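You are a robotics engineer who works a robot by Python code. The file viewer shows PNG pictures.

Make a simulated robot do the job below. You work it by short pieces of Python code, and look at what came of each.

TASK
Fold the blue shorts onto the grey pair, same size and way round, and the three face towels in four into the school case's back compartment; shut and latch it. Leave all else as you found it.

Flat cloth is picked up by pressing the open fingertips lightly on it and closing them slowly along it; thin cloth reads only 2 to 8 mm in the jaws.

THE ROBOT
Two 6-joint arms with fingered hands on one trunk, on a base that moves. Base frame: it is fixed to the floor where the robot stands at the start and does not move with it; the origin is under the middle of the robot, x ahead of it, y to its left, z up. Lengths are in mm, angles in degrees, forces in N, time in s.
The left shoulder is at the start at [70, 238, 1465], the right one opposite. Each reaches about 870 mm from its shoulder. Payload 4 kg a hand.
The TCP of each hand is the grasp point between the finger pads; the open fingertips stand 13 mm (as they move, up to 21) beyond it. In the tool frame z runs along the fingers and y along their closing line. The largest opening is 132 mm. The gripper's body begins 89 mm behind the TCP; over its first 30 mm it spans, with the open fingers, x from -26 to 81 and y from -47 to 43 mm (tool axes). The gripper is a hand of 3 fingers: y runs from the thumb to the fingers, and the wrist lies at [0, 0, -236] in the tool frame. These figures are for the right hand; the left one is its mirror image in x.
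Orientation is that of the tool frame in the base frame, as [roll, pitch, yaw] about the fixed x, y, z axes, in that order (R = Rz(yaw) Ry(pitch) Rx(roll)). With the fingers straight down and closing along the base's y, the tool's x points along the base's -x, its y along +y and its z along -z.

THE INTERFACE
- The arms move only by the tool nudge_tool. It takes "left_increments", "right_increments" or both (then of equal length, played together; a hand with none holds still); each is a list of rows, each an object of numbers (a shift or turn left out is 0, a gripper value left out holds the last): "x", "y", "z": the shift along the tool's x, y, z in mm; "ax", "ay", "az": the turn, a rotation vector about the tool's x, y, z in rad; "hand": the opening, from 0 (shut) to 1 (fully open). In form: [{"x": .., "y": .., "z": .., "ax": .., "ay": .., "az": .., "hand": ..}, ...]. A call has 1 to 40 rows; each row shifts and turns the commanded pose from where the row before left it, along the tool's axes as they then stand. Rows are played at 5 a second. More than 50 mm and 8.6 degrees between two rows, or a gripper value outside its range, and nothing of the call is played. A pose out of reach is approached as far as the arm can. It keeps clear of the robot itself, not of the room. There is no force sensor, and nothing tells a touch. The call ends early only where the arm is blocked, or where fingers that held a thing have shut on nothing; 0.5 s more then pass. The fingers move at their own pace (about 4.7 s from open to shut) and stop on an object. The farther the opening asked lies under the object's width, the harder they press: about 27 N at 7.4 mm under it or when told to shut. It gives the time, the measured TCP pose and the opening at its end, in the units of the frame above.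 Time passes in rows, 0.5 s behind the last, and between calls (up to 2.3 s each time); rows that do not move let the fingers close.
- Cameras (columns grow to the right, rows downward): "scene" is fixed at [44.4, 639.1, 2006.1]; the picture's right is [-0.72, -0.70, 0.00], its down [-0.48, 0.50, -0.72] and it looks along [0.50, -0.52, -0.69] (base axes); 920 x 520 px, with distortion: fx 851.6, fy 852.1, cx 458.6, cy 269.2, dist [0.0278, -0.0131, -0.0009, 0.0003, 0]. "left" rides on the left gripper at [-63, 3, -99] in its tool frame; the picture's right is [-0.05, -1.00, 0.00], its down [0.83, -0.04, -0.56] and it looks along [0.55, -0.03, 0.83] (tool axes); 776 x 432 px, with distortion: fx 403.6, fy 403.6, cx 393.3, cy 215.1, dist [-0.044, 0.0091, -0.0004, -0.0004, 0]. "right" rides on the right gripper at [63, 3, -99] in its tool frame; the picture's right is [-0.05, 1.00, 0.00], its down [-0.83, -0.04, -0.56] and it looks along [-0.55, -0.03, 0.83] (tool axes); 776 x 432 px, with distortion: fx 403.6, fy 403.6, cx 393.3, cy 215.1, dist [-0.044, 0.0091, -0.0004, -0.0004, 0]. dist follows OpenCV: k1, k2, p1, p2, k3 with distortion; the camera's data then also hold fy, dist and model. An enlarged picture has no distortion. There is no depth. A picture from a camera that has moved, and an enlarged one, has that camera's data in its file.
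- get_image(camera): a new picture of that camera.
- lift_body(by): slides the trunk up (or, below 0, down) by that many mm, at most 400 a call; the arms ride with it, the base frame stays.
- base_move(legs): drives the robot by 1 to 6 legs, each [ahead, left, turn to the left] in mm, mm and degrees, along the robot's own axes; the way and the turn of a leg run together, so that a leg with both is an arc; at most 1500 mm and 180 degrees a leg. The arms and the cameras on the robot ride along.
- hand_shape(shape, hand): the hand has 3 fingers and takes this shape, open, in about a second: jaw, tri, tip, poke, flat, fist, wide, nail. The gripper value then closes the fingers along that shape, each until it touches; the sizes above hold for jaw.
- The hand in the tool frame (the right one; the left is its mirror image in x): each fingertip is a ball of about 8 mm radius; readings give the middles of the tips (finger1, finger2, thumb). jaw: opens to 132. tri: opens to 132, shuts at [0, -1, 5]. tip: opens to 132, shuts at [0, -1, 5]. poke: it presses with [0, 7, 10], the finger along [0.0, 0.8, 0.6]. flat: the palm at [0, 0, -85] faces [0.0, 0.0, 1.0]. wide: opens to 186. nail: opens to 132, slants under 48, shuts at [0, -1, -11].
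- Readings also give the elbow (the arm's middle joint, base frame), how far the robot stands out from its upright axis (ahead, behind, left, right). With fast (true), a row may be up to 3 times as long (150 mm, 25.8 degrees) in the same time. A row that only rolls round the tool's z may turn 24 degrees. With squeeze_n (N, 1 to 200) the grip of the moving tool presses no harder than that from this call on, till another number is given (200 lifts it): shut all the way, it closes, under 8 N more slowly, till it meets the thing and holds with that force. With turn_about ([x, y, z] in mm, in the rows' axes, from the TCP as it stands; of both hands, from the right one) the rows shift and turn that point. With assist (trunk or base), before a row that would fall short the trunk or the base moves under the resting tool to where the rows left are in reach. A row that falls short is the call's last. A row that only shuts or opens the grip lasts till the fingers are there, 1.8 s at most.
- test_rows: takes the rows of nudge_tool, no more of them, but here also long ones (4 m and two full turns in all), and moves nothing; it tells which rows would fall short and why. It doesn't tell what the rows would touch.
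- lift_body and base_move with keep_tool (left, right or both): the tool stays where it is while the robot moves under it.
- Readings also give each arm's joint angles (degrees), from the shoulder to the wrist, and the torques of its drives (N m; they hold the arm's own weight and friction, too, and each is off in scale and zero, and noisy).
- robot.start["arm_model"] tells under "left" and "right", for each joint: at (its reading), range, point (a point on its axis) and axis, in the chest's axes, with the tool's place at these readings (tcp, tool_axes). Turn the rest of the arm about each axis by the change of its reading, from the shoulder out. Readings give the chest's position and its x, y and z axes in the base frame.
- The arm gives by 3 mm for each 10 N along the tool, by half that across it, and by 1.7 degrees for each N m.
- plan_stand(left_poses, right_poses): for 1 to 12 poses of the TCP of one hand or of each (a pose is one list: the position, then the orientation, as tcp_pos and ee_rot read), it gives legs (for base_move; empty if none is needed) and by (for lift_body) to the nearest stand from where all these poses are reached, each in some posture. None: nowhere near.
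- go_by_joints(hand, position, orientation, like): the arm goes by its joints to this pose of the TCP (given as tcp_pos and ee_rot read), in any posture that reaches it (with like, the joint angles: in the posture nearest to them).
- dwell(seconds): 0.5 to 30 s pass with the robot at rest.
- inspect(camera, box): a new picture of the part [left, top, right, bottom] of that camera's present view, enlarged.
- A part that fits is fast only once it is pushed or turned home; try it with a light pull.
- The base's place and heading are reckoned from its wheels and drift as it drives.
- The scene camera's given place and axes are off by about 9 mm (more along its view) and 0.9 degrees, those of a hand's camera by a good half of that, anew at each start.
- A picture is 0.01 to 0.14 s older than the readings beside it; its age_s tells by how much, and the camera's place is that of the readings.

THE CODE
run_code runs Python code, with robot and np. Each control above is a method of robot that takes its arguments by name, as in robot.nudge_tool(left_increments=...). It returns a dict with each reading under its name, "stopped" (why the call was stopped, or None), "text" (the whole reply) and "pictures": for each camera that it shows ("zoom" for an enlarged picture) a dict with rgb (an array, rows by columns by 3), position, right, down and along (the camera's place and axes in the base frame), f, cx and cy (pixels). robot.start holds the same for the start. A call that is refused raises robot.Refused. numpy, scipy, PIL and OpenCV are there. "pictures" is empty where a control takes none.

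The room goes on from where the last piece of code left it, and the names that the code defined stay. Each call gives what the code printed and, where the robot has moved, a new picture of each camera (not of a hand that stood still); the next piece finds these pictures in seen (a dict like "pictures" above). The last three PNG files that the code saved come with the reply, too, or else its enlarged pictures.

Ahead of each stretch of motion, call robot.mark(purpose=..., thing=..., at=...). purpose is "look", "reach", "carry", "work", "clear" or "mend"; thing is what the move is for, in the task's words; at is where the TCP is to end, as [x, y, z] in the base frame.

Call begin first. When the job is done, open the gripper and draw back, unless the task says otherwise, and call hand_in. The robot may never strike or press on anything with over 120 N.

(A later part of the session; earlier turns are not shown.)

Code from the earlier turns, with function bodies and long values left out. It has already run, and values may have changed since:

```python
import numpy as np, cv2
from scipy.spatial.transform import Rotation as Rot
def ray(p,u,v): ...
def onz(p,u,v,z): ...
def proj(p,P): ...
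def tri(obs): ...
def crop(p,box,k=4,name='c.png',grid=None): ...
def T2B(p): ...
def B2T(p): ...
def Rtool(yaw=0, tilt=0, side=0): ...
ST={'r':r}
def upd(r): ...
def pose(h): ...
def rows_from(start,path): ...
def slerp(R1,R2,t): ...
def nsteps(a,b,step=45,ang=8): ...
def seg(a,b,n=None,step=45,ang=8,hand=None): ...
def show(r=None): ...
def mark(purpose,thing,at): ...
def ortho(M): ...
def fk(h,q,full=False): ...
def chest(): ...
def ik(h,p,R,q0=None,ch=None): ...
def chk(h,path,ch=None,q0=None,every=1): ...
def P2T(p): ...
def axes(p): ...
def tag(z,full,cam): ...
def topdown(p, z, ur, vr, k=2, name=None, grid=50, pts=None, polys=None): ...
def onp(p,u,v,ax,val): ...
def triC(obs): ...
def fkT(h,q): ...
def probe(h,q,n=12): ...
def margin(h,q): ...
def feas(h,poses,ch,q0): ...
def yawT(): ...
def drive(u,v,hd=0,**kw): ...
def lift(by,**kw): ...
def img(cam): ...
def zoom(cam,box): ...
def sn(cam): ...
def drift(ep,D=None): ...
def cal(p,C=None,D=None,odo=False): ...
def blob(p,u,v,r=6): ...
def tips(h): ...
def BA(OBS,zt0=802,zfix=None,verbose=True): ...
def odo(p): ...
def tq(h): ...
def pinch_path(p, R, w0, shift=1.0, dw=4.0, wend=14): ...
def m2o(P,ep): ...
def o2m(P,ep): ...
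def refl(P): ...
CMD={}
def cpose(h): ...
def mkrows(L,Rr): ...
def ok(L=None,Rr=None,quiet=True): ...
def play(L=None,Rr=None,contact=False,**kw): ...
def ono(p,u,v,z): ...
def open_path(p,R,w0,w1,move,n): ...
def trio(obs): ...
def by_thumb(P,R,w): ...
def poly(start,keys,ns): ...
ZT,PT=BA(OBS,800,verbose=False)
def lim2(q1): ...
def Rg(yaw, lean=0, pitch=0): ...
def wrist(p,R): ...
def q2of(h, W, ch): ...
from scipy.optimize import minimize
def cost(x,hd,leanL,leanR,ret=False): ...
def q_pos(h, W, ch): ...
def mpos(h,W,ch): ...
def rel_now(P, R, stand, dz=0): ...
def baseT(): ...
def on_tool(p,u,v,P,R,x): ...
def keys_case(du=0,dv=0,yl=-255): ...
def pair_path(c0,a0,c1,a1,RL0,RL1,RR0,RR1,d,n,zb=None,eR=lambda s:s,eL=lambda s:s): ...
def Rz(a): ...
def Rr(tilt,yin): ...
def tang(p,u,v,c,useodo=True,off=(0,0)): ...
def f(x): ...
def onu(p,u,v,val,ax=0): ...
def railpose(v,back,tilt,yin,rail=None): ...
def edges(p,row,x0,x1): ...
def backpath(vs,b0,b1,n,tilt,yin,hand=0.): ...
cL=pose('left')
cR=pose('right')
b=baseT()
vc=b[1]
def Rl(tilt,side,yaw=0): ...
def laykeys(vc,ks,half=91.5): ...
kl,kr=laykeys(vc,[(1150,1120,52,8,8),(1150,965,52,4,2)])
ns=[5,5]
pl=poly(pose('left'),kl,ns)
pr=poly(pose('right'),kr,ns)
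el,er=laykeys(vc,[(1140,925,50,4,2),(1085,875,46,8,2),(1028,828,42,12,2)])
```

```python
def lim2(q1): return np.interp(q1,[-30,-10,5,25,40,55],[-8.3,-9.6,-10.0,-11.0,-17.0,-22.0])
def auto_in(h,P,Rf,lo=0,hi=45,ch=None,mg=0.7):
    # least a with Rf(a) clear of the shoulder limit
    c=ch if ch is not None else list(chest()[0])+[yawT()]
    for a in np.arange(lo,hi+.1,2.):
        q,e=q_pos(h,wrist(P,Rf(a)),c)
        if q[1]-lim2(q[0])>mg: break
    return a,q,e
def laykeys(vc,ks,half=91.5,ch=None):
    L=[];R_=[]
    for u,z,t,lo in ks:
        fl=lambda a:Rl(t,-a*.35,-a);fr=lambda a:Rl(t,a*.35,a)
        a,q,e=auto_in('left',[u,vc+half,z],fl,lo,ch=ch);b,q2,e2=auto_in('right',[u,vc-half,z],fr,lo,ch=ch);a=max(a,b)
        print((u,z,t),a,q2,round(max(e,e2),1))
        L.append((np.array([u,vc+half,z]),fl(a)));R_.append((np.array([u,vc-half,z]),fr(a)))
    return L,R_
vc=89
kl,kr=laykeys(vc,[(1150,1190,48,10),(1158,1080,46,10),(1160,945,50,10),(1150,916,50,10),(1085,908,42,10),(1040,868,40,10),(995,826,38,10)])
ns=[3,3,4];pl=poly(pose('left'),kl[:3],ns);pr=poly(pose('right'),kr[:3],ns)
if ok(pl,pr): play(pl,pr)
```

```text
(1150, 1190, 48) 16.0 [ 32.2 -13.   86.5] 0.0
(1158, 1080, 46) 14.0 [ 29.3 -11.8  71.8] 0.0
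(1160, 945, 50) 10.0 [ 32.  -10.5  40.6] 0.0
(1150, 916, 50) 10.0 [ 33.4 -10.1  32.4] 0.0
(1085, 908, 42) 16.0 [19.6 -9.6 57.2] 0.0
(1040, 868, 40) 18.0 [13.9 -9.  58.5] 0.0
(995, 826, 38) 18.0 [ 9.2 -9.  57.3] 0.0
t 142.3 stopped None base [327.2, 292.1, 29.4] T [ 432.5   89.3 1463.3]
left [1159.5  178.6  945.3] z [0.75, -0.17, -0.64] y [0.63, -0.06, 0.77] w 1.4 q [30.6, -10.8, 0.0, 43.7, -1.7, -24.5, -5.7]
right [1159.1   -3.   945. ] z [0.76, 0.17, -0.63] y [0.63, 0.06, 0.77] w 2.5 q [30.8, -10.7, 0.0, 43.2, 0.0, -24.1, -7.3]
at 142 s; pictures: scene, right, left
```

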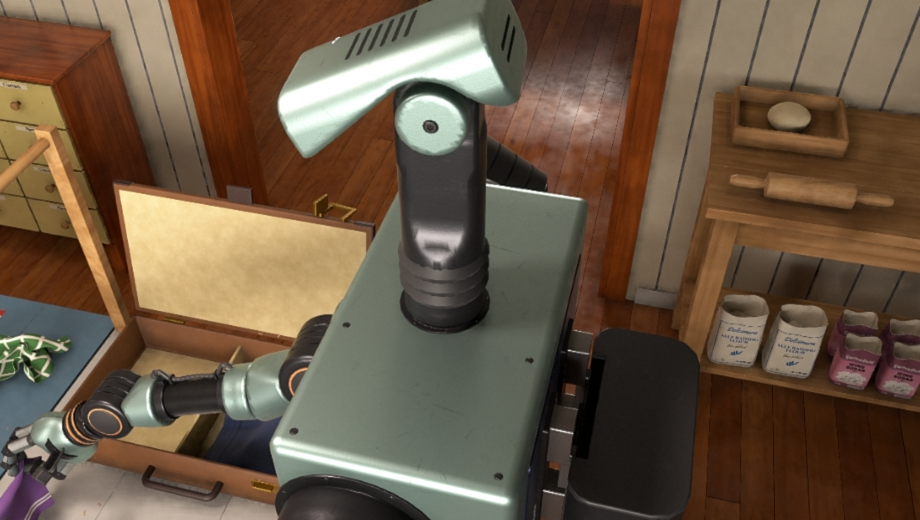

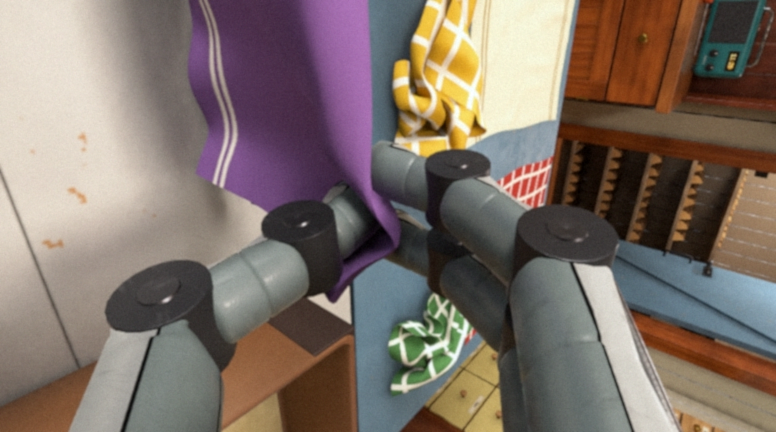

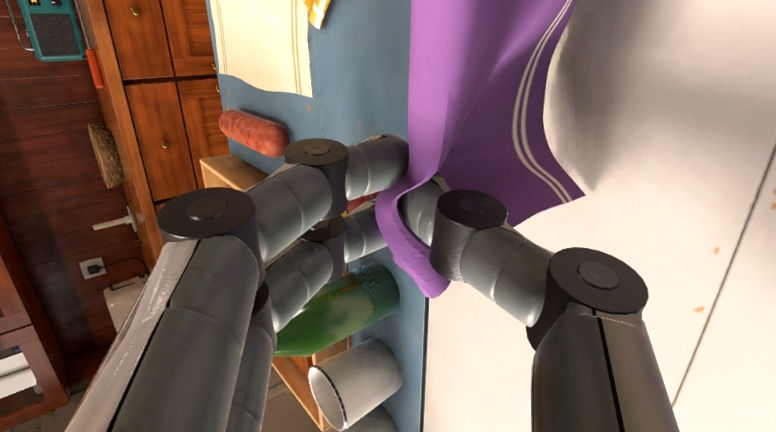

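```python
ns=[3,5];pl=poly(pose('left'),kl[3:5],ns);pr=poly(pose('right'),kr[3:5],ns)
if ok(pl,pr): mark('work','purple face towel',pl[-1][0]);play(pl,pr)
```

```text
t 146.1 stopped None base [327.2, 292.1, 29.4] T [ 431.8   89.4 1463.3]
left [1084.9  180.7  908. ] z [0.64, -0.26, -0.72] y [0.71, -0.14, 0.69] w 1.4 q [18.8, -9.3, 0.0, 58.9, 11.0, -36.8, -20.7]
right [1084.6   -3.4  908.8] z [0.64, 0.26, -0.72] y [0.71, 0.14, 0.69] w 2.5 q [19.1, -9.7, 0.0, 58.6, 10.0, -37.0, -20.2]
at 146 s; pictures: scene, right, left
```

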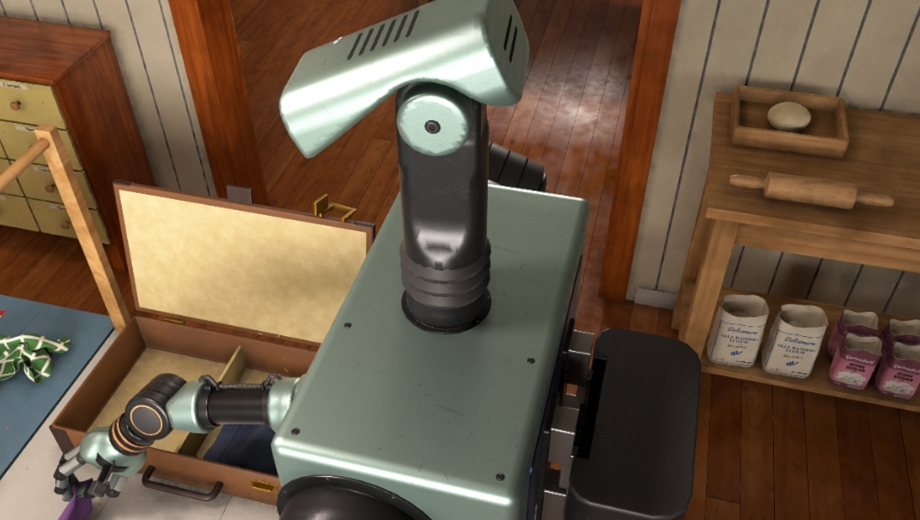

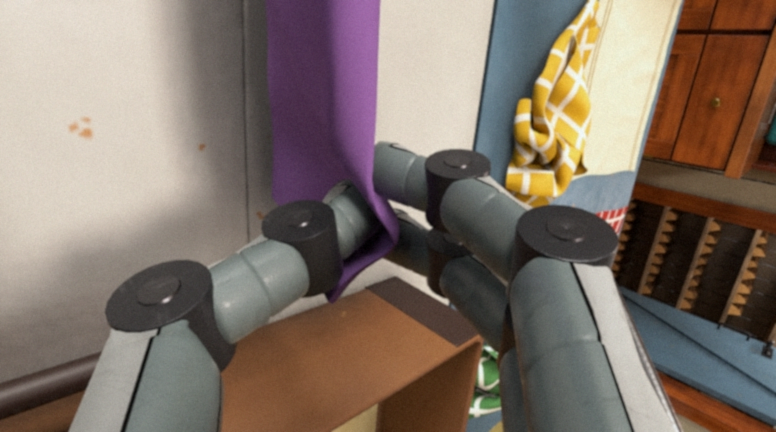

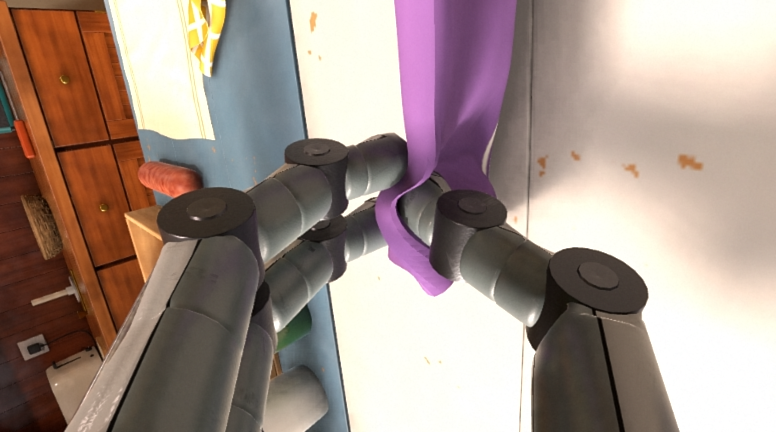

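```python
ns=[4,4];pl=poly(pose('left'),kl[5:7],ns);pr=poly(pose('right'),kr[5:7],ns)
def release(k,s):
    p,R=k[:2];return seg((p,R),(p+[-6,0,7],R),4,hand=30/132)+seg((p+[-6,0,7],R),(p+[-40,s*12,30],R),3,hand=40/132)
pl+=release(kl[6],1);pr+=release(kr[6],-1)
upL=(np.array([985,215,960.]),Rl(22,-22,-12));upR=(np.array([985,-40,960.]),Rl(22,22,12))
pl+=seg(pl[-1],upL,4,hand=60/132);pr+=seg(pr[-1],upR,4,hand=80/132)
if ok(pl,pr): mark('work','purple face towel',kl[6][0]);play(pl[:8],pr[:8]);mark('clear','purple face towel',upL[0]);play(pl[8:],pr[8:])
```

```text
t 150.7 stopped None base [327.2, 292.1, 29.4] T [ 431.3   89.2 1463.3]
left [994.5 180.4 825.9] z [0.59, -0.27, -0.77] y [0.75, -0.17, 0.64] w 1.4 q [8.5, -9.2, 0.0, 58.8, 14.0, -31.3, -26.6]
right [994.8  -2.3 825.4] z [0.59, 0.28, -0.76] y [0.75, 0.17, 0.64] w 2.5 q [8.9, -9.3, 0.0, 57.9, 15.7, -30.8, -28.5]
t 154.1 stopped None base [327.2, 292.1, 29.4] T [ 431.6   89.3 1463.3]
left [986.  215.9 959.8] z [0.37, -0.43, -0.83] y [0.91, -0.04, 0.42] w 59.4 q [9.1, -1.4, 0.0, 87.2, 24.8, -73.8, -9.9]
right [987.  -39.3 959.5] z [0.36, 0.42, -0.83] y [0.91, 0.04, 0.41] w 78.4 q [9.9, -1.9, 0.0, 86.4, 23.9, -74.3, -10.0]
at 154 s; pictures: scene, right, left
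```

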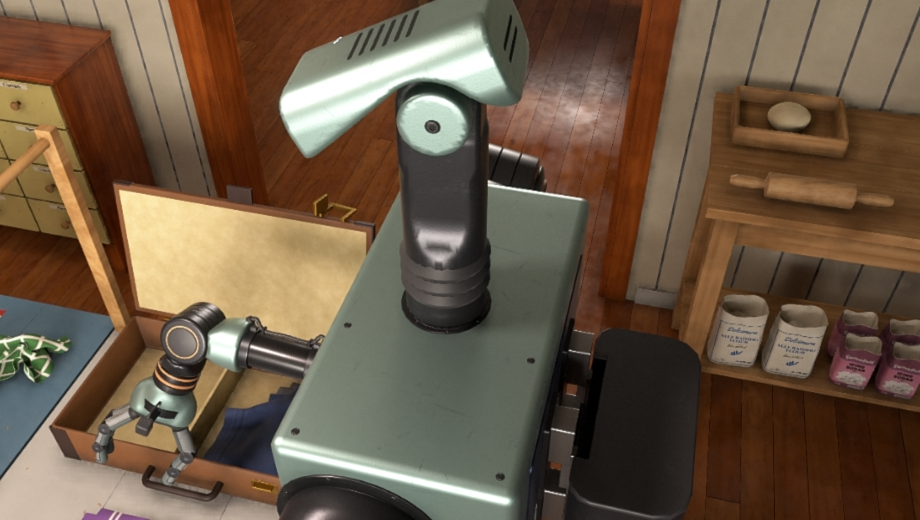

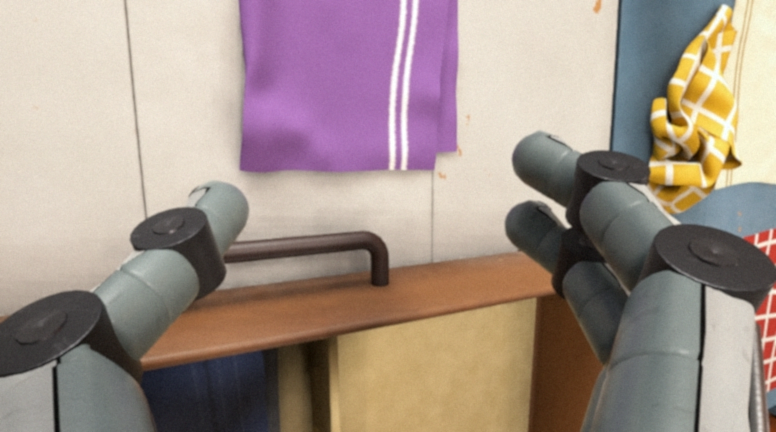

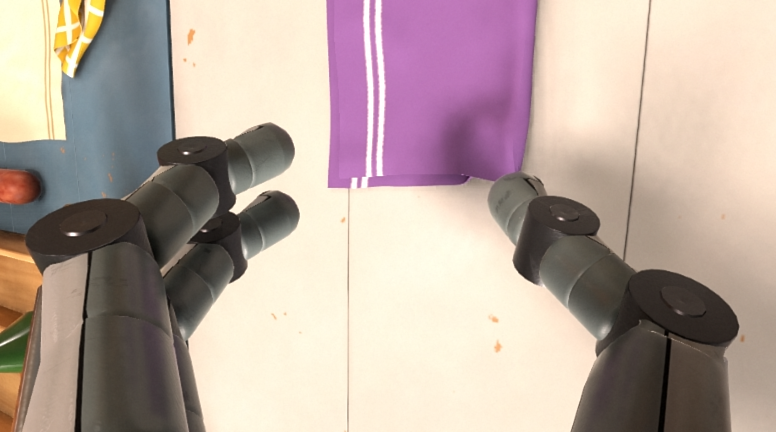

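```python
L22=sn('left');R22=sn('right')
def both(L,R_,z,ur,vr,k,name):
    a=topdown(odo(L),z,ur,vr,k,grid=0);b=topdown(odo(R_),z,ur,vr,k,grid=0)
    topdown(odo(L),z,ur,vr,k,'a.png',grid=25);topdown(odo(R_),z,ur,vr,k,'b.png',grid=25)
both(L22,R22,804,(920,1160),(-70,250),2.6,'a')
print(ono(L22,191,37,799.7),PT['I'],ono(R22,442,176,799.7),PT['C'])
```

```text
[1259.4  103.3  799.7] [1261.   109.2  799.7] [1102.1  -42.   799.7] [1107.   -35.6  799.8]
at 154 s; pictures: a.png, b.png
```

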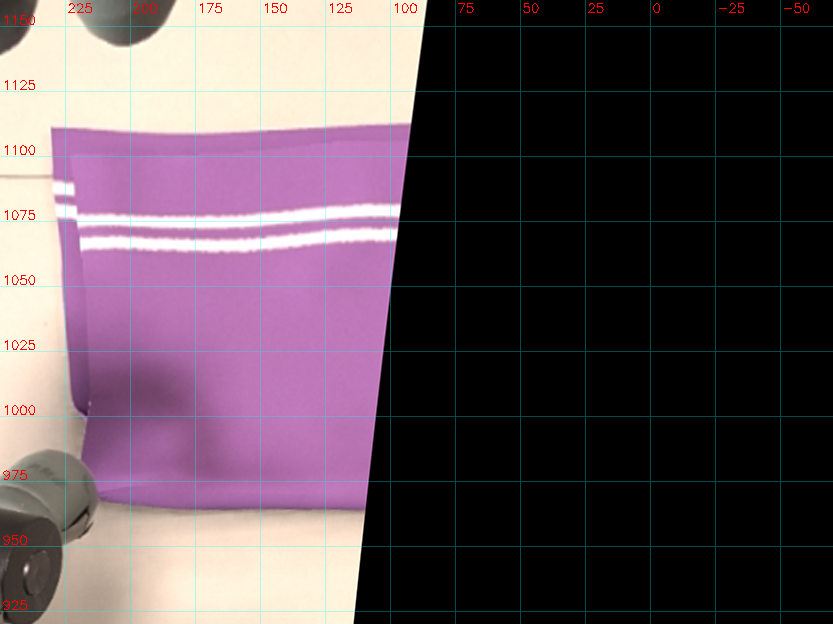

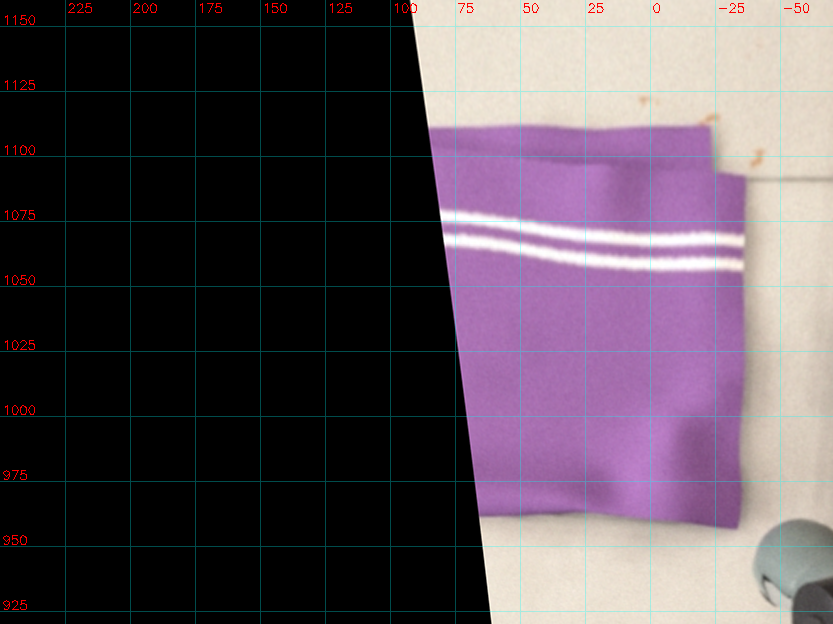

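```python
def xkeys(P,C):
    return [(np.array([P[0],P[1],900.]),Rtool(0,6,6)),(np.array([P[0],P[1],812.]),Rtool(0,3,0)),(np.array([P[0],P[1]-10,920.]),Rtool(0,8,6)),(np.array([P[0]+25,P[1]-110,1000.]),Rtool(0,10,0)),
            (np.array([C[0],C[1]-50,985.]),Rtool(0,10,0)),(np.array([C[0],C[1]-50,890.]),Rtool(0,6,0)),(np.array([C[0],C[1]+30,828.]),Rtool(0,6,-12))]
KX=xkeys((1037,96),(1098,-235));res=[]
for su in (460,485,510):
  for sv in (190,215):
    for cz in (1270,1310,1350):
      for hd in (0,):
        m,qs=feas('right',KX,[su,sv,cz,hd],[35,-12,0,60,0,-95,-90]);res.append((m,su,sv,cz,hd,qs))
res.sort(key=lambda x:-x[0])
for x in res[:6]: print(np.round(x[:5],1))
print(np.array(res[0][5]))
```

```text
[  -1.6  460.   215.  1310.     0. ]
[  -3.  485.  215. 1350.    0.]
[  -3.6  460.   190.  1350.     0. ]
[  -3.9  460.   190.  1310.     0. ]
[  -4.6  510.   215.  1350.     0. ]
[  -6.4  485.   190.  1350.     0. ]
[[  29.4  -13.5    0.    80.1   -6.6 -103.5  -85.6]
 [  30.5  -13.9    0.    62.2  -12.3  -90.5  -83.6]
 [  28.8  -12.8    0.    84.8   -6.3 -105.7  -86.3]
 [  37.5   -1.4    0.    87.5   -1.3 -115.   -89.9]
 [  51.3   29.     0.    51.4   21.4  -96.2 -107.7]
 [  57.8   25.     0.    24.4   15.4  -79.4 -113.1]
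 [  44.3   13.3    0.    40.8   -1.4  -78.2  -99.2]]
at 154 s; pictures: none, as the robot has not moved
```

```python
def xkeys(P,C):
    return [(np.array([P[0],P[1],900.]),Rtool(0,4,6)),(np.array([P[0],P[1],810.]),Rtool(0,2,0)),(np.array([P[0],P[1]-10,920.]),Rtool(0,4,4)),(np.array([P[0]+25,P[1]-110,1000.]),Rtool(0,6,0)),
            (np.array([C[0],C[1]-50,985.]),Rtool(0,6,-10)),(np.array([C[0],C[1]-50,885.]),Rtool(0,6,-18)),(np.array([C[0],C[1]+30,828.]),Rtool(0,6,-20))]
KX=xkeys((1037,96),(1098,-235))
for su,sv in ((570,240),(585,250),(600,255),(585,262)):
    m,qs=feas('right',KX,[su,sv,1464,0],[35,-12,0,60,0,-95,-90]);print(su,sv,round(m,1))
print(np.array(qs))
```

```text
570 240 -0.7
585 250 0.2
600 255 0.3
585 262 1.6
[[   4.    -7.5    0.    88.5   -1.5  -88.6  -89.5]
 [   9.3   -8.6    0.    65.3   -8.9  -72.9  -86.3]
 [   3.9   -7.7    0.    92.3   -3.7  -92.4  -89.9]
 [   8.8    7.6    0.   101.     7.8 -103.9  -88.5]
 [  19.6   35.6    0.    68.9   24.7  -84.3 -102.3]
 [  22.2   25.8    0.    50.6    7.6  -66.1 -102. ]
 [  22.3   15.3    0.    44.9   -6.   -60.1  -93.4]]
at 154 s; pictures: none, as the robot has not moved
```

```python
stX=(585,258,0)
tR=rel_now([1037,96,955],Rtool(0,4,5),stX);tL=rel_now([1050,330,1010],Rl(12,-70),stX)
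n=max(nsteps(pose('left'),tL),nsteps(pose('right'),tR))
pl=seg(pose('left'),tL,n,hand=100/132);pr=seg(pose('right'),tR,n,hand=88/132)
chk('left',pl,every=6)
if ok(pl,pr):
    mark('reach','purple face towel',[1037,96,955]);play(pl,pr);drive(*stX)
```

```text
0 [977.5 210.8 964.4] [  8.9   0.   86.9  30.1 -74.5  -8.9] err 0.0
6 [927.  180.  991.7] [  4.3   6.4  86.8  60.6 -76.5  -4.7] err 0.0
10 [ 893.3  159.5 1010. ] [  0.8   7.7  84.1  78.8 -77.1  -5.2] err 0.0
["right hand would fall short: row 11 (row 11: the arm would meet the robot's body; short by 4.0 mm and 3.0 degrees; no clear posture reaches the last pose from here; it does with the base 71.0 mm ahead and 71.0 to the left; it does with the tool turned by [-7.0, 13.0, 1.0] degrees about the base axes; with assist the robot looks for a place from which the rows are in reach)"]
at 154 s; pictures: scene
```

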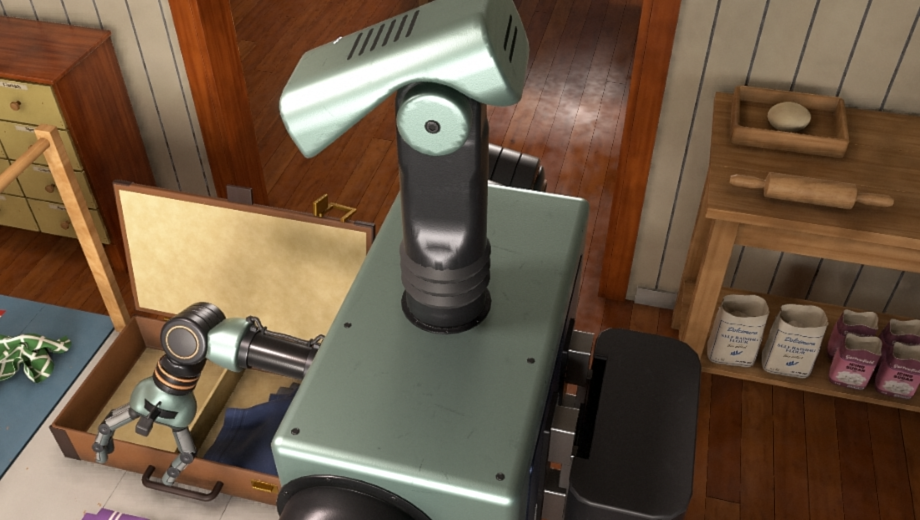

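```python
tR=rel_now([1037,92,955],Rtool(0,3,10),stX);pr=seg(pose('right'),tR,n+1,hand=88/132);pl=seg(pose('left'),tL,n+1,hand=100/132)
if ok(pl,pr):
    mark('reach','purple face towel',[1037,92,955]);play(pl,pr);drive(*stX)
```

```text
t 157.1 stopped None base [327.2, 292.1, 29.4] T [ 430.5   89.5 1463.3]
left [ 893.5  160.3 1009.7] z [0.2, -0.92, -0.34] y [0.98, 0.19, 0.07] w 98.6 q [0.6, 7.9, 0.0, 84.6, 78.7, -77.3, -5.0]
right [879.2 -78.  955.3] z [0.05, 0.17, -0.98] y [-0.0, 0.99, 0.17] w 87.9 q [4.2, -6.0, 0.0, 98.6, 3.9, -99.7, -88.9]
t 159.5 stopped None base [384.5, 515.9, 30.2] T [ 591.9  255.5 1463.3]
left [1054.1  328.3 1009.8] z [0.2, -0.92, -0.34] y [0.98, 0.19, 0.07] w 98.6 q [0.6, 7.9, 0.0, 84.7, 78.7, -77.3, -4.9]
right [1041.    89.6  955.3] z [0.05, 0.17, -0.98] y [-0.0, 0.99, 0.17] w 87.9 q [4.2, -5.9, 0.0, 98.8, 4.0, -99.8, -88.8]
baseT [588.4 255.5   0.1]
at 160 s; pictures: scene, right, left
```

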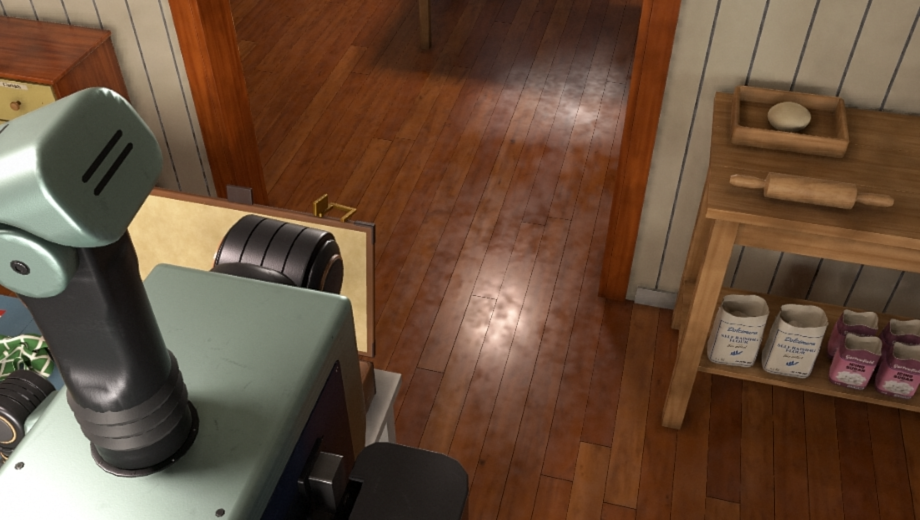

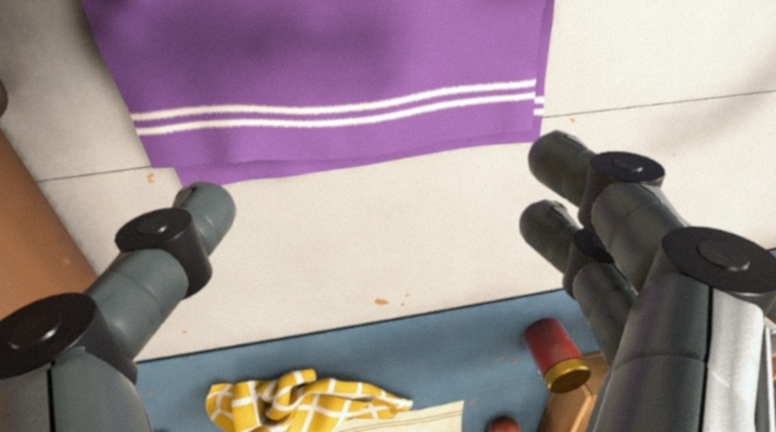

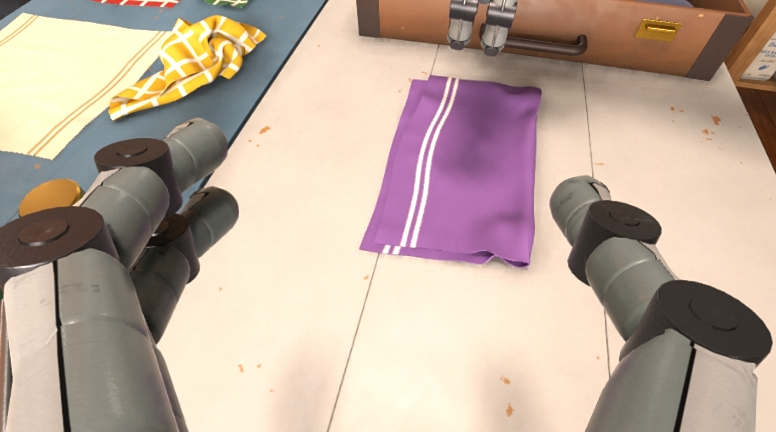

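```python
L23=sn('left');R23=sn('right')
cs=[ono(L23,*uv,803) for uv in [(361,248),(528,267),(541,88),(412,80),(430,76)]];print(cs,ono(R23,150,166,803),ono(R23,541,140,802))
print('drift',ono(R23,381,301,799.7),PT['I'],ono(L23,264,130,799.7))
def xpinch(P,w=88,press=9,top=803.2):
    g=(np.array([P[0],P[1],top+13]),Rtool(P[2] if len(P)>2 else 0,1,0));a=(g[0]+[0,0,26],Rtool(P[2] if len(P)>2 else 0,2,2))
    pr=seg(pose('right'),a,4,hand=w/132)+seg(a,g,3,hand=w/132);q=(g[0]+[0,0,-press],g[1])
    pr+=seg(g,q,2,hand=w/132)
    c=pinch_path(*q,w,shift=0,dw=5.5,wend=20)
    return pr+[(p+[0,0,-0.001*i],R,h) for i,(p,R,h) in enumerate(c)]
ctr=(cs[0]+cs[1]+cs[2]+cs[3])/4;print(ctr)
pr=xpinch([ctr[0]+2,ctr[1]]);print(len(pr))
if ok(None,pr):
    mark('reach','purple face towel',pr[-1][0]);play(None,pr,contact=True);print(tips('right'),tq('right'));Lx=img('left');z=zoom('left',[320,20,600,290])
```

```text
[array([1108.7,  227.3,  803. ]), array([965.1, 215.3, 803. ]), array([956.1, -38.1, 803. ]), array([1112.2,  -20.3,  803. ]), array([1091.8,  -33.1,  803. ])] [1091.5  -39.   803. ] [1109.9  230.4  802. ]
drift [1257.   100.7  799.7] [1261.   109.2  799.7] [1257.7   99.5  799.7]
[1035.5   96.1  803. ]
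26
t 167.6 stopped None base [384.5, 515.8, 30.2] T [ 589.4  256.  1463.3]
left [1053.1  328.6 1010.2] z [0.2, -0.92, -0.34] y [0.98, 0.19, 0.07] w 98.6 q [0.7, 7.8, 0.0, 84.5, 78.7, -77.3, -4.9]
right [1039.4   97.1  812.7] z [0.02, 0.0, -1.0] y [-0.0, 1.0, 0.0] w 14.0 q [8.6, -9.5, 0.0, 66.9, -9.5, -74.3, -86.2]
[[1027.9  106.1  811. ]
 [1051.6  107.1  810.3]
 [1039.4   91.8  813.7]] [ 3.9 -1.1 -0.4  2.2 -0.4  0.1  0.1]
at 168 s; pictures: scene, right, 261_zoom.png
```

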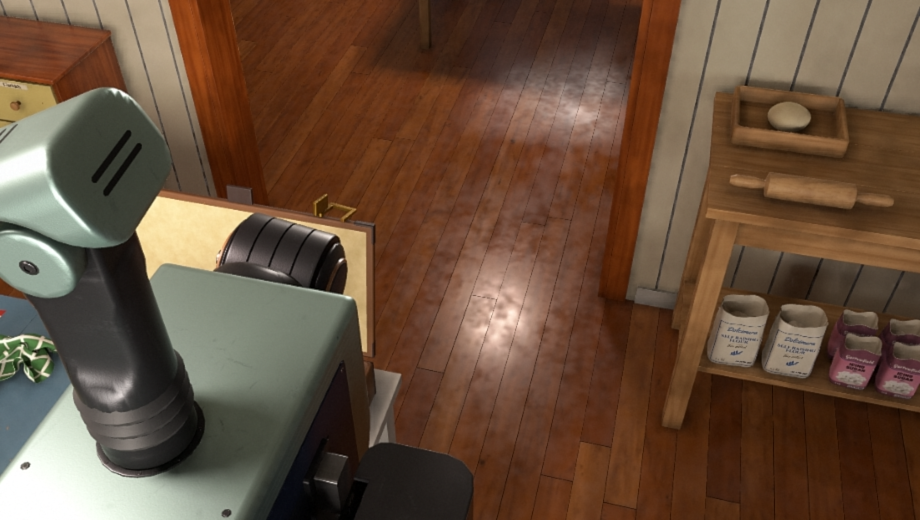

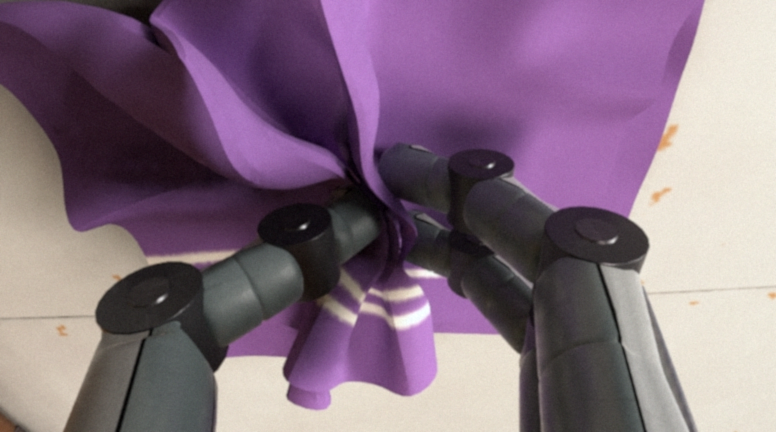

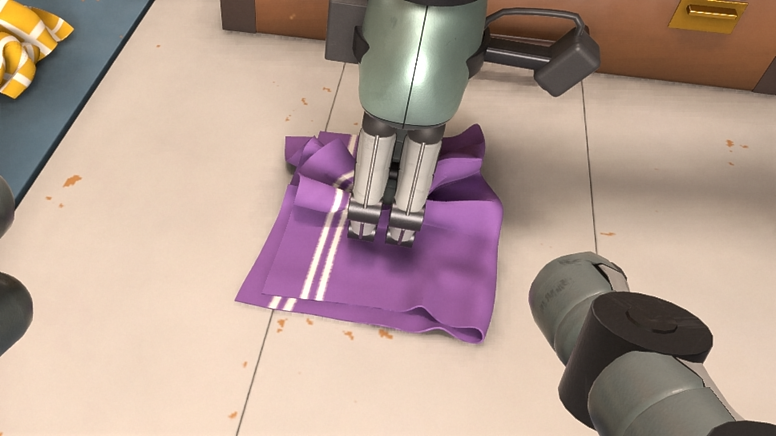

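```python
p,R=cpose('right')
pr=poly((p,R),[(np.array([p[0],p[1],835.]),R),(np.array([p[0],p[1]-2,925.]),Rtool(0,2,6))],[3,5])
if ok(None,pr):
    mark('carry','purple face towel',pr[-1][0]);play(None,pr);z=zoom('left',[340,0,600,200])
```

```text
["right hand would fall short: row 3 (row 3: the arm would meet the robot's body; short by 9.0 mm and 0.0 degrees; another posture of the arm reaches the last pose; with assist the robot looks for a place from which the rows are in reach)"]
at 168 s; pictures: scene
```

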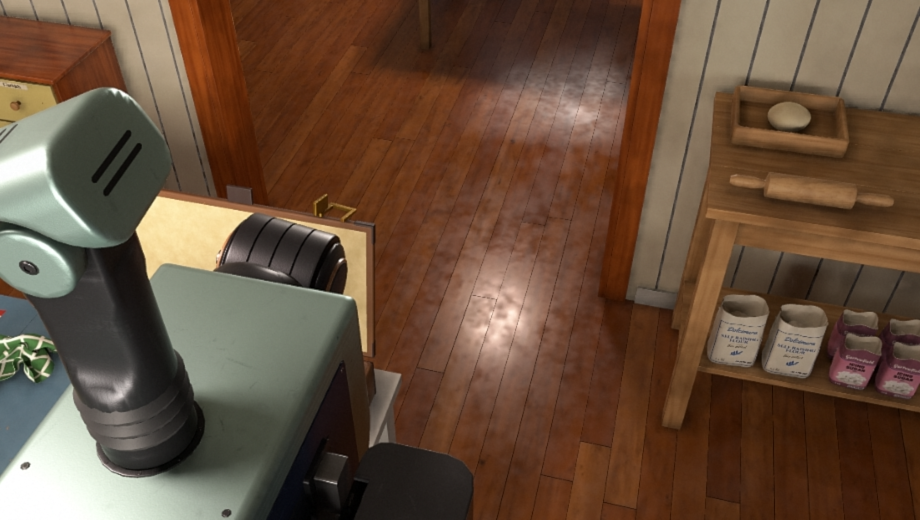

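```python
p,R=cpose('right');p=np.array([p[0],p[1],816.3]);R1=Rtool(0,1,1)
pr=[(p,R1,0.)]+[(p+[0,0,.001*i],R1,w/132) for i,w in enumerate(np.linspace(20,96,14))]+[(p+[0,0,3],R1,96/132)]*2
pr+=seg(pr[-1],(np.array([1010,80,935.]),Rtool(0,0,10)),4,hand=96/132)
if ok(None,pr):
    mark('mend','purple face towel',pr[-1][0]);play(None,pr);z=zoom('left',[320,20,600,290])
```

```text
t 175.3 stopped None base [384.5, 515.8, 30.2] T [ 590.8  254.7 1463.3]
left [1053.6  327.7 1010. ] z [0.2, -0.92, -0.34] y [0.98, 0.19, 0.07] w 98.6 q [0.6, 7.9, 0.0, 84.6, 78.7, -77.3, -4.9]
right [1008.9   79.9  934.8] z [0.0, 0.17, -0.99] y [0.0, 0.99, 0.17] w 93.5 q [0.4, -4.3, 0.0, 99.5, 5.6, -99.6, -88.8]
at 175 s; pictures: scene, right, 267_zoom.png
```

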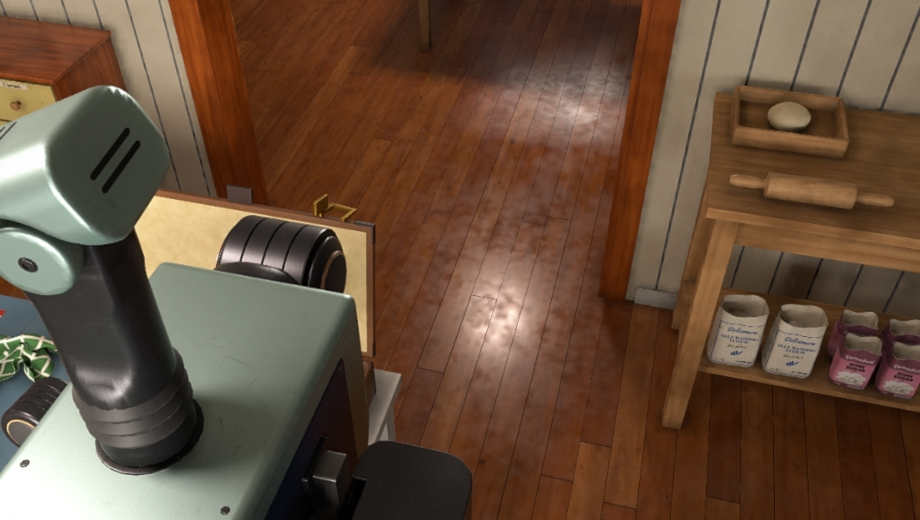

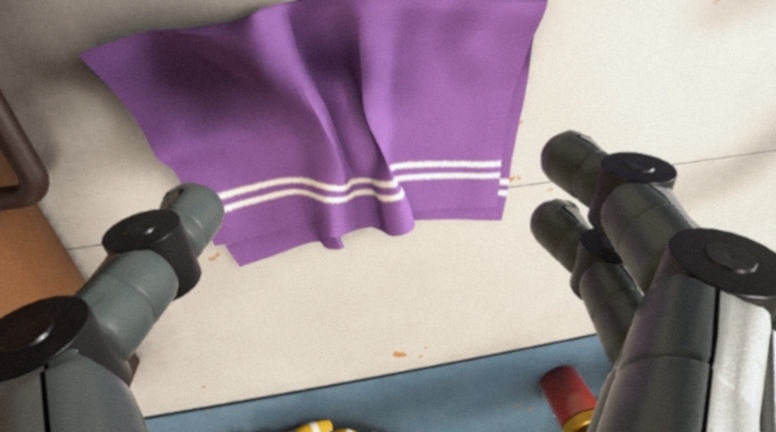

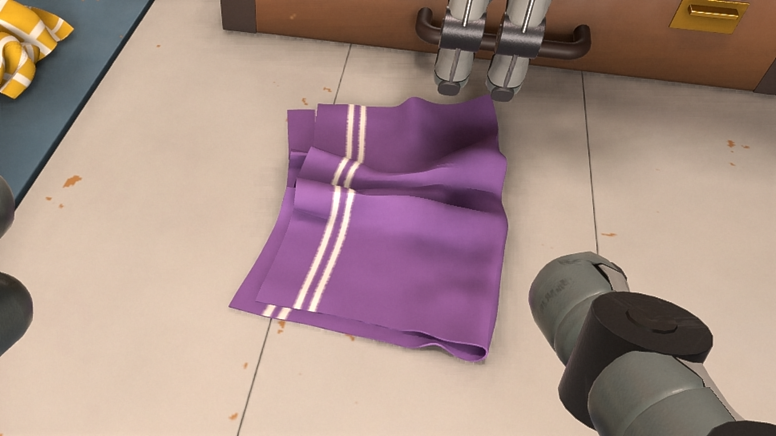

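```python
L24=img('left');R24=sn('right')
topdown(odo(L24),805,(920,1160),(-70,250),2.6,'a.png',grid=25)
def dirv(a): return np.array([np.cos(np.radians(a)),np.sin(np.radians(a)),0])
def pairposes(c,ang,d,leanL,leanR,tilt=0,outL=True,outR=True,dyL=0,dyR=0):
    # ang: ccw turn of the side-by-side pair; tilt: fingers away from the robot's side
    e=dirv(ang+90);M=Rz(ang)
    RL=M@Rot.from_euler('x',-leanL,degrees=True).as_matrix()@Rtool((-270 if outL else -90)+dyL,tilt)
    RR=M@Rot.from_euler('x',leanR,degrees=True).as_matrix()@Rtool((-270 if outR else -90)+dyR,tilt)
    return (np.array(c)+e*d/2,RL),(np.array(c)-e*d/2,RR)
for phi in (10,20,30):
    PL,PR=pairposes([0,0,812],phi,104,8,8)
    def c(x): 
        ch=[x[0],x[1],min(x[2],1490),0];return -min(mpos('left',wrist(*PL),ch)[0],mpos('right',wrist(*PR),ch)[0])
    x0=np.array([-590,0,1290.]);s=minimize(c,x0,method='Nelder-Mead',options=dict(maxfev=120,initial_simplex=np.vstack([x0,x0+np.eye(3)*30])))
    ch=list(s.x)+[0];print(phi,s.x,round(-s.fun,1),ik('left',*PL,[45,-15,0,45,0,-85,-150],ch),ik('right',*PR,[45,-15,0,45,0,-85,150],ch))
```

```text
10 [-635.6  -28.9 1202.4] 4.6 (array([  45.6,  -13.9,    0. ,   56. ,   -2.2,  -99.8, -160.6]), 7.214610607673784e-13) (array([ 55. , -14.7,   0. ,  37.4,   2.5, -92. , 172. ]), 59.92682647728605)
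20 [-626.   -47.9 1169.1] 2.7 (array([  41.3,  -13.9,    0. ,   69.9,   -3.6, -108.2, -152.3]), 3.3673243867805884e-13) (array([ 60.5, -18.5,   0. ,  33.1,   0.1, -94.6, 172. ]), 25.728025091286923)
30 [-610.7  -63.4 1150.1] 0.9 (array([  37. ,  -14.6,    0. ,   81. ,   -5.9, -113.9, -144.2]), 2.0380057167585282e-11) (array([ 70.8, -21.1,   0. ,  16.8,   1.1, -90.4, 170.1]), 3.8946846960685055e-13)
at 175 s; pictures: a.png
```

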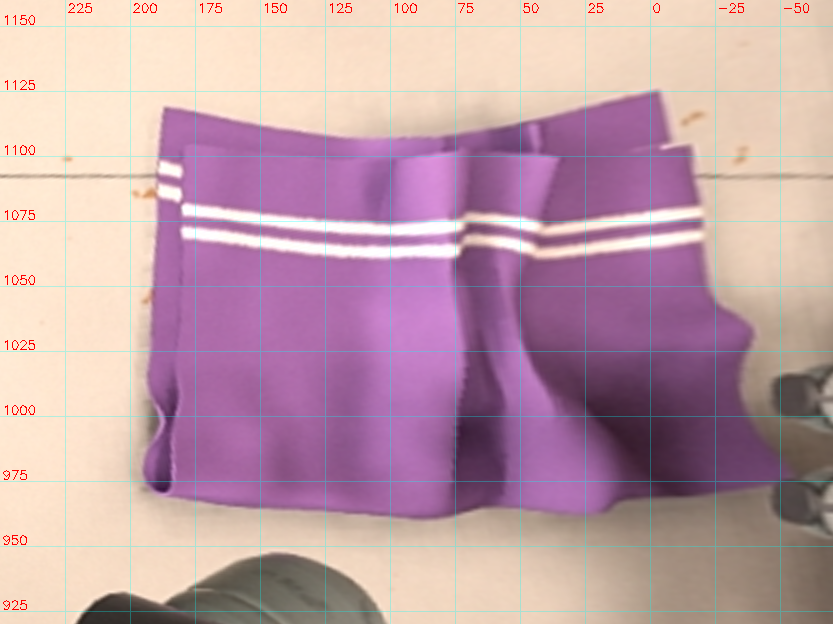

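```python
def laykeys2(C,al,ks,ch,half=92,verbose=True):
    # s: distance of the hands from the towel's centre, along the hems' direction
    f=dirv(al);e=dirv(al+90);M=Rz(al);L=[];R_=[]
    for s,z,t in ks:
        c=np.r_[C[:2],0]+f*s+[0,0,z];out=[]
        for h,sg in(('left',1),('right',-1)):
            P=c+sg*e*half;best=None
            for dt in ((0,8,16) if sg>0 else (0,-10,-20,-28)):
                fr=lambda a:M@Rl(t+dt,-sg*a*.6,-sg*a*.8)
                a,q,er=auto_in(h,P,fr,6,44,ch=ch,mg=1.0)
                cost=a+abs(dt)*.6+er*5+(50 if q[1]-lim2(q[0])<1 else 0)+(20 if q[2]<18 else 0)
                if best is None or cost<best[0]: best=(cost,a,t+dt,q,er,fr(a))
            out.append(best);(L if sg>0 else R_).append((P,best[5]))
        if verbose: print((s,z),[(int(b[1]),b[2],np.round(b[3]).tolist(),round(b[4])) for b in out])
    return L,R_
LK=[(118,945,42),(108,916,42),(43,908,38),(-2,868,36),(-47,826,34)]
for st in ((400,300,1464,-20),(425,320,1464,-20),(440,370,1464,-26)):
    print(st);laykeys2([1010,120],-50,LK,list(st))
    PL,PR=pairposes([975,84,812],0,162,10,10,3,False,False)
    for cz in (1250,1320): 
        ch=[st[0],st[1],cz,st[3]];print(cz,mpos('left',wrist(*PL),ch),mpos('right',wrist(*PR),ch))
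```

```text
(400, 300, 1464, -20)
(118, 945) [(6, 50, [52.0, -6.0, 11.0], 46), (38, 42, [20.0, -9.0, 56.0], 0)]
(108, 916) [(6, 50, [49.0, -5.0, 11.0], 54), (38, 42, [21.0, -9.0, 49.0], 0)]
(43, 908) [(6, 46, [47.0, -3.0, 11.0], 12), (6, 10, [46.0, -17.0, 23.0], 0)]
(-2, 868) [(6, 44, [43.0, -1.0, 11.0], 7), (44, 36, [8.0, -13.0, 57.0], 0)]
(-47, 826) [(6, 42, [39.0, 0.0, 11.0], 7), (44, 34, [7.0, -15.0, 49.0], 0)]
1250 (np.float64(-3.9826275338542656), array([ 30.7, -17.3,  71.1])) (np.float64(7.222653604720296), array([ 52.2, -10.9,  35.7]))
1320 (np.float64(-2.1979633059472476), array([ 30.3, -15.3,  59.5])) (np.float64(-12.593421215013608), array([ 58.9, -10. ,  10.8]))
(425, 320, 1464, -20)
(118, 945) [(6, 50, [51.0, -8.0, 11.0], 35), (6, 22, [39.0, -14.0, 41.0], 0)]
(108, 916) [(6, 50, [48.0, -7.0, 11.0], 44), (6, 22, [40.0, -14.0, 34.0], 0)]
(43, 908) [(6, 46, [46.0, -6.0, 11.0], 1), (44, 38, [7.0, -9.0, 67.0], 0)]
(-2, 868) [(6, 44, [35.0, -4.0, 24.0], 0), (42, 8, [17.0, -10.0, 59.0], 0)]
(-47, 826) [(6, 34, [35.0, -3.0, 20.0], 0), (44, 34, [2.0, -13.0, 57.0], 0)]
1250 (np.float64(-9.423612405144365), array([ 27.9, -21.6,  73.7])) (np.float64(9.82480150663184), array([45.2, -8.9, 48.8]))
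1320 (np.float64(-7.105741349476339), array([ 27.4, -19.1,  62.4])) (np.float64(4.780052667923402), array([49.4, -8. , 28.3]))
(440, 370, 1464, -26)
(118, 945) [(6, 50, [50.0, -7.0, 11.0], 25), (6, 22, [47.0, -14.0, 26.0], 0)]
(108, 916) [(6, 50, [48.0, -7.0, 11.0], 34), (22, 32, [29.0, -11.0, 47.0], 0)]
(43, 908) [(6, 38, [41.0, -6.0, 25.0], 0), (6, 10, [41.0, -16.0, 32.0], 0)]
(-2, 868) [(6, 36, [33.0, -5.0, 33.0], 0), (44, 26, [11.0, -9.0, 60.0], 0)]
(-47, 826) [(6, 34, [28.0, -3.0, 34.0], 0), (44, 34, [5.0, -11.0, 53.0], 0)]
1250 (np.float64(-9.327598854978218), array([ 27.3, -21.2,  75. ])) (np.float64(6.689310041113543), array([53.2, -9.6, 34.1]))
1320 (np.float64(-7.079829443539738), array([ 26.6, -18.7,  63.9])) (np.float64(-14.381133057084167), array([59. , -8.9, 10.8]))
at 175 s; pictures: none, as the robot has not moved
```

```python
def opt_stand(items,x0,cz,hd,it=60):
    def c(x): return -min(mpos(h,wrist(P,R),[x[0],x[1],cz,hd])[0] for h,P,R in items)
    x0=np.array(x0,float);s=minimize(c,x0,method='Nelder-Mead',options=dict(maxfev=it,initial_simplex=np.vstack([x0,x0+np.eye(2)*20])))
    return s.x,round(-s.fun,1),[np.round(mpos(h,wrist(P,R),[s.x[0],s.x[1],cz,hd])[1]).tolist() for h,P,R in items]
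Pf=np.array([1082,90,812.]);Pn=np.array([985,90,812.])
for cz in (1200,1250,1300):
    it1=[('right',Pf,Rtool(0,3,0)),('left',[1038,165,815],Rtool(-90,2,-22)),('right',[1038,5,815],Rtool(-90,0,3))]
    print(cz,'s1',opt_stand(it1,[460,140],cz,0))
    for hd in (0,8):
        it2=[('right',Pf+[0,0,28],Rtool(0,5,55)),('left',Pn,Rtool(-180,0,0))]
        print(cz,hd,'s2',opt_stand(it2,[460,-60-8*hd],cz,hd))
```

```text
1200 s1 (array([419., 137.]), np.float64(4.0), [[62.0, -18.0, 26.0], [43.0, -14.0, 59.0], [44.0, -11.0, 60.0]])
1200 0 s2 (array([439.2, -78.4]), np.float64(2.1), [[57.0, -20.0, 20.0], [29.0, -11.0, 86.0]])
1200 8 s2 (array([ 434. , -142.7]), np.float64(3.9), [[55.0, -18.0, 26.0], [35.0, -11.0, 75.0]])
1250 s1 (array([436.1, 126.7]), np.float64(3.1), [[58.0, -19.0, 23.0], [37.0, -13.0, 60.0], [39.0, -12.0, 60.0]])
1250 0 s2 (array([463.6, -85.2]), np.float64(1.0), [[53.0, -20.0, 17.0], [22.0, -10.0, 87.0]])
1250 8 s2 (array([ 458.1, -149.6]), np.float64(2.3), [[52.0, -19.0, 21.0], [29.0, -10.0, 77.0]])
1300 s1 (array([457.1, 119.3]), np.float64(1.9), [[55.0, -19.0, 20.0], [32.0, -12.0, 60.0], [34.0, -13.0, 59.0]])
1300 0 s2 (array([490.4, -81.8]), np.float64(0.1), [[49.0, -20.0, 14.0], [16.0, -10.0, 87.0]])
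1300 8 s2 (array([ 486.5, -148.8]), np.float64(0.9), [[48.0, -19.0, 17.0], [22.0, -10.0, 79.0]])
at 175 s; pictures: none, as the robot has not moved
```

```python
st1=(426,133,0)
mark('mend','purple face towel',[1038,5,886]);drive(*st1)
tL=(np.array([1040,168,1130.]),Rtool(-90,10,-24));tR=(np.array([1040,3,1130.]),Rtool(-90,10,8))
n=max(nsteps(pose('left'),tL),nsteps(pose('right'),tR))
pl=seg(pose('left'),tL,n,hand=80/132);pr=seg(pose('right'),tR,n,hand=80/132)
chk('left',pl,every=5);chk('right',pr,every=5)
if ok(pl,pr): play(pl,pr);lift(-244)
```

```text
t 177.4 stopped None base [302.6, 334.3, 30.0] T [ 430.   135.7 1463.3]
left [ 892.9  209.3 1010.5] z [0.21, -0.92, -0.34] y [0.98, 0.19, 0.07] w 98.6 q [0.6, 7.9, 0.0, 84.7, 78.7, -77.3, -4.9]
right [848.9 -39.2 935.1] z [0.0, 0.17, -0.99] y [0.0, 0.99, 0.17] w 93.5 q [0.5, -4.1, 0.0, 99.4, 5.7, -99.7, -88.8]
baseT [426.5 135.6   0.1]
0 [ 905.1  205.9 1020.5] [  2.7   6.7  86.6  72.7 -78.5  -0.6] err 0.0
5 [ 966.4  188.7 1070.2] [ 15.5  -2.8  91.6  43.  -91.2  12.6] err 0.0
10 [1027.7  171.4 1120. ] [  32.4  -14.    82.5   14.5 -101.4   13.4] err 0.0
11 [1040.  168. 1130.] [  36.1  -15.8   79.     9.5 -102.2   13.1] err 0.0
0 [864.8 -35.7 951.3] [   3.5   -4.4   98.6    6.  -101.2  -80.8] err 0.0
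5 [ 944.5  -18.1 1032.5] [  17.2   -6.8   95.6    4.4 -107.1  -41.4] err 0.0
10 [1024.1   -0.5 1113.8] [  33.3  -10.    85.7   -0.6 -109.2   -2.2] err 0.0
11 [1040.    3. 1130.] [  36.9  -10.5   82.5   -1.7 -109.2    5.7] err 0.0
t 181.0 stopped None base [302.7, 334.3, 30.0] T [ 434.3  136.4 1463.3]
left [1041.1  168.4 1129.5] z [0.17, -0.4, -0.9] y [0.99, 0.07, 0.16] w 79.5 q [35.2, -16.2, 0.0, 80.9, 9.2, -103.1, 13.1]
right [1041.     2.8 1129.5] z [0.17, 0.14, -0.98] y [0.99, -0.03, 0.17] w 79.2 q [36.1, -10.6, 0.0, 84.5, -1.6, -110.1, 5.7]
t 184.6 stopped None base [302.7, 334.3, 30.0] T [ 433.   136.5 1220.1]
left [1041.   168.2  886.2] z [0.17, -0.4, -0.9] y [0.99, 0.07, 0.16] w 79.5 q [35.4, -16.1, 0.0, 80.5, 9.3, -102.9, 13.1]
right [1040.6    2.6  886.8] z [0.17, 0.14, -0.97] y [0.98, -0.03, 0.17] w 79.2 q [36.2, -10.5, 0.0, 84.3, -1.5, -110.0, 5.7]
at 185 s; pictures: scene, right, left
```

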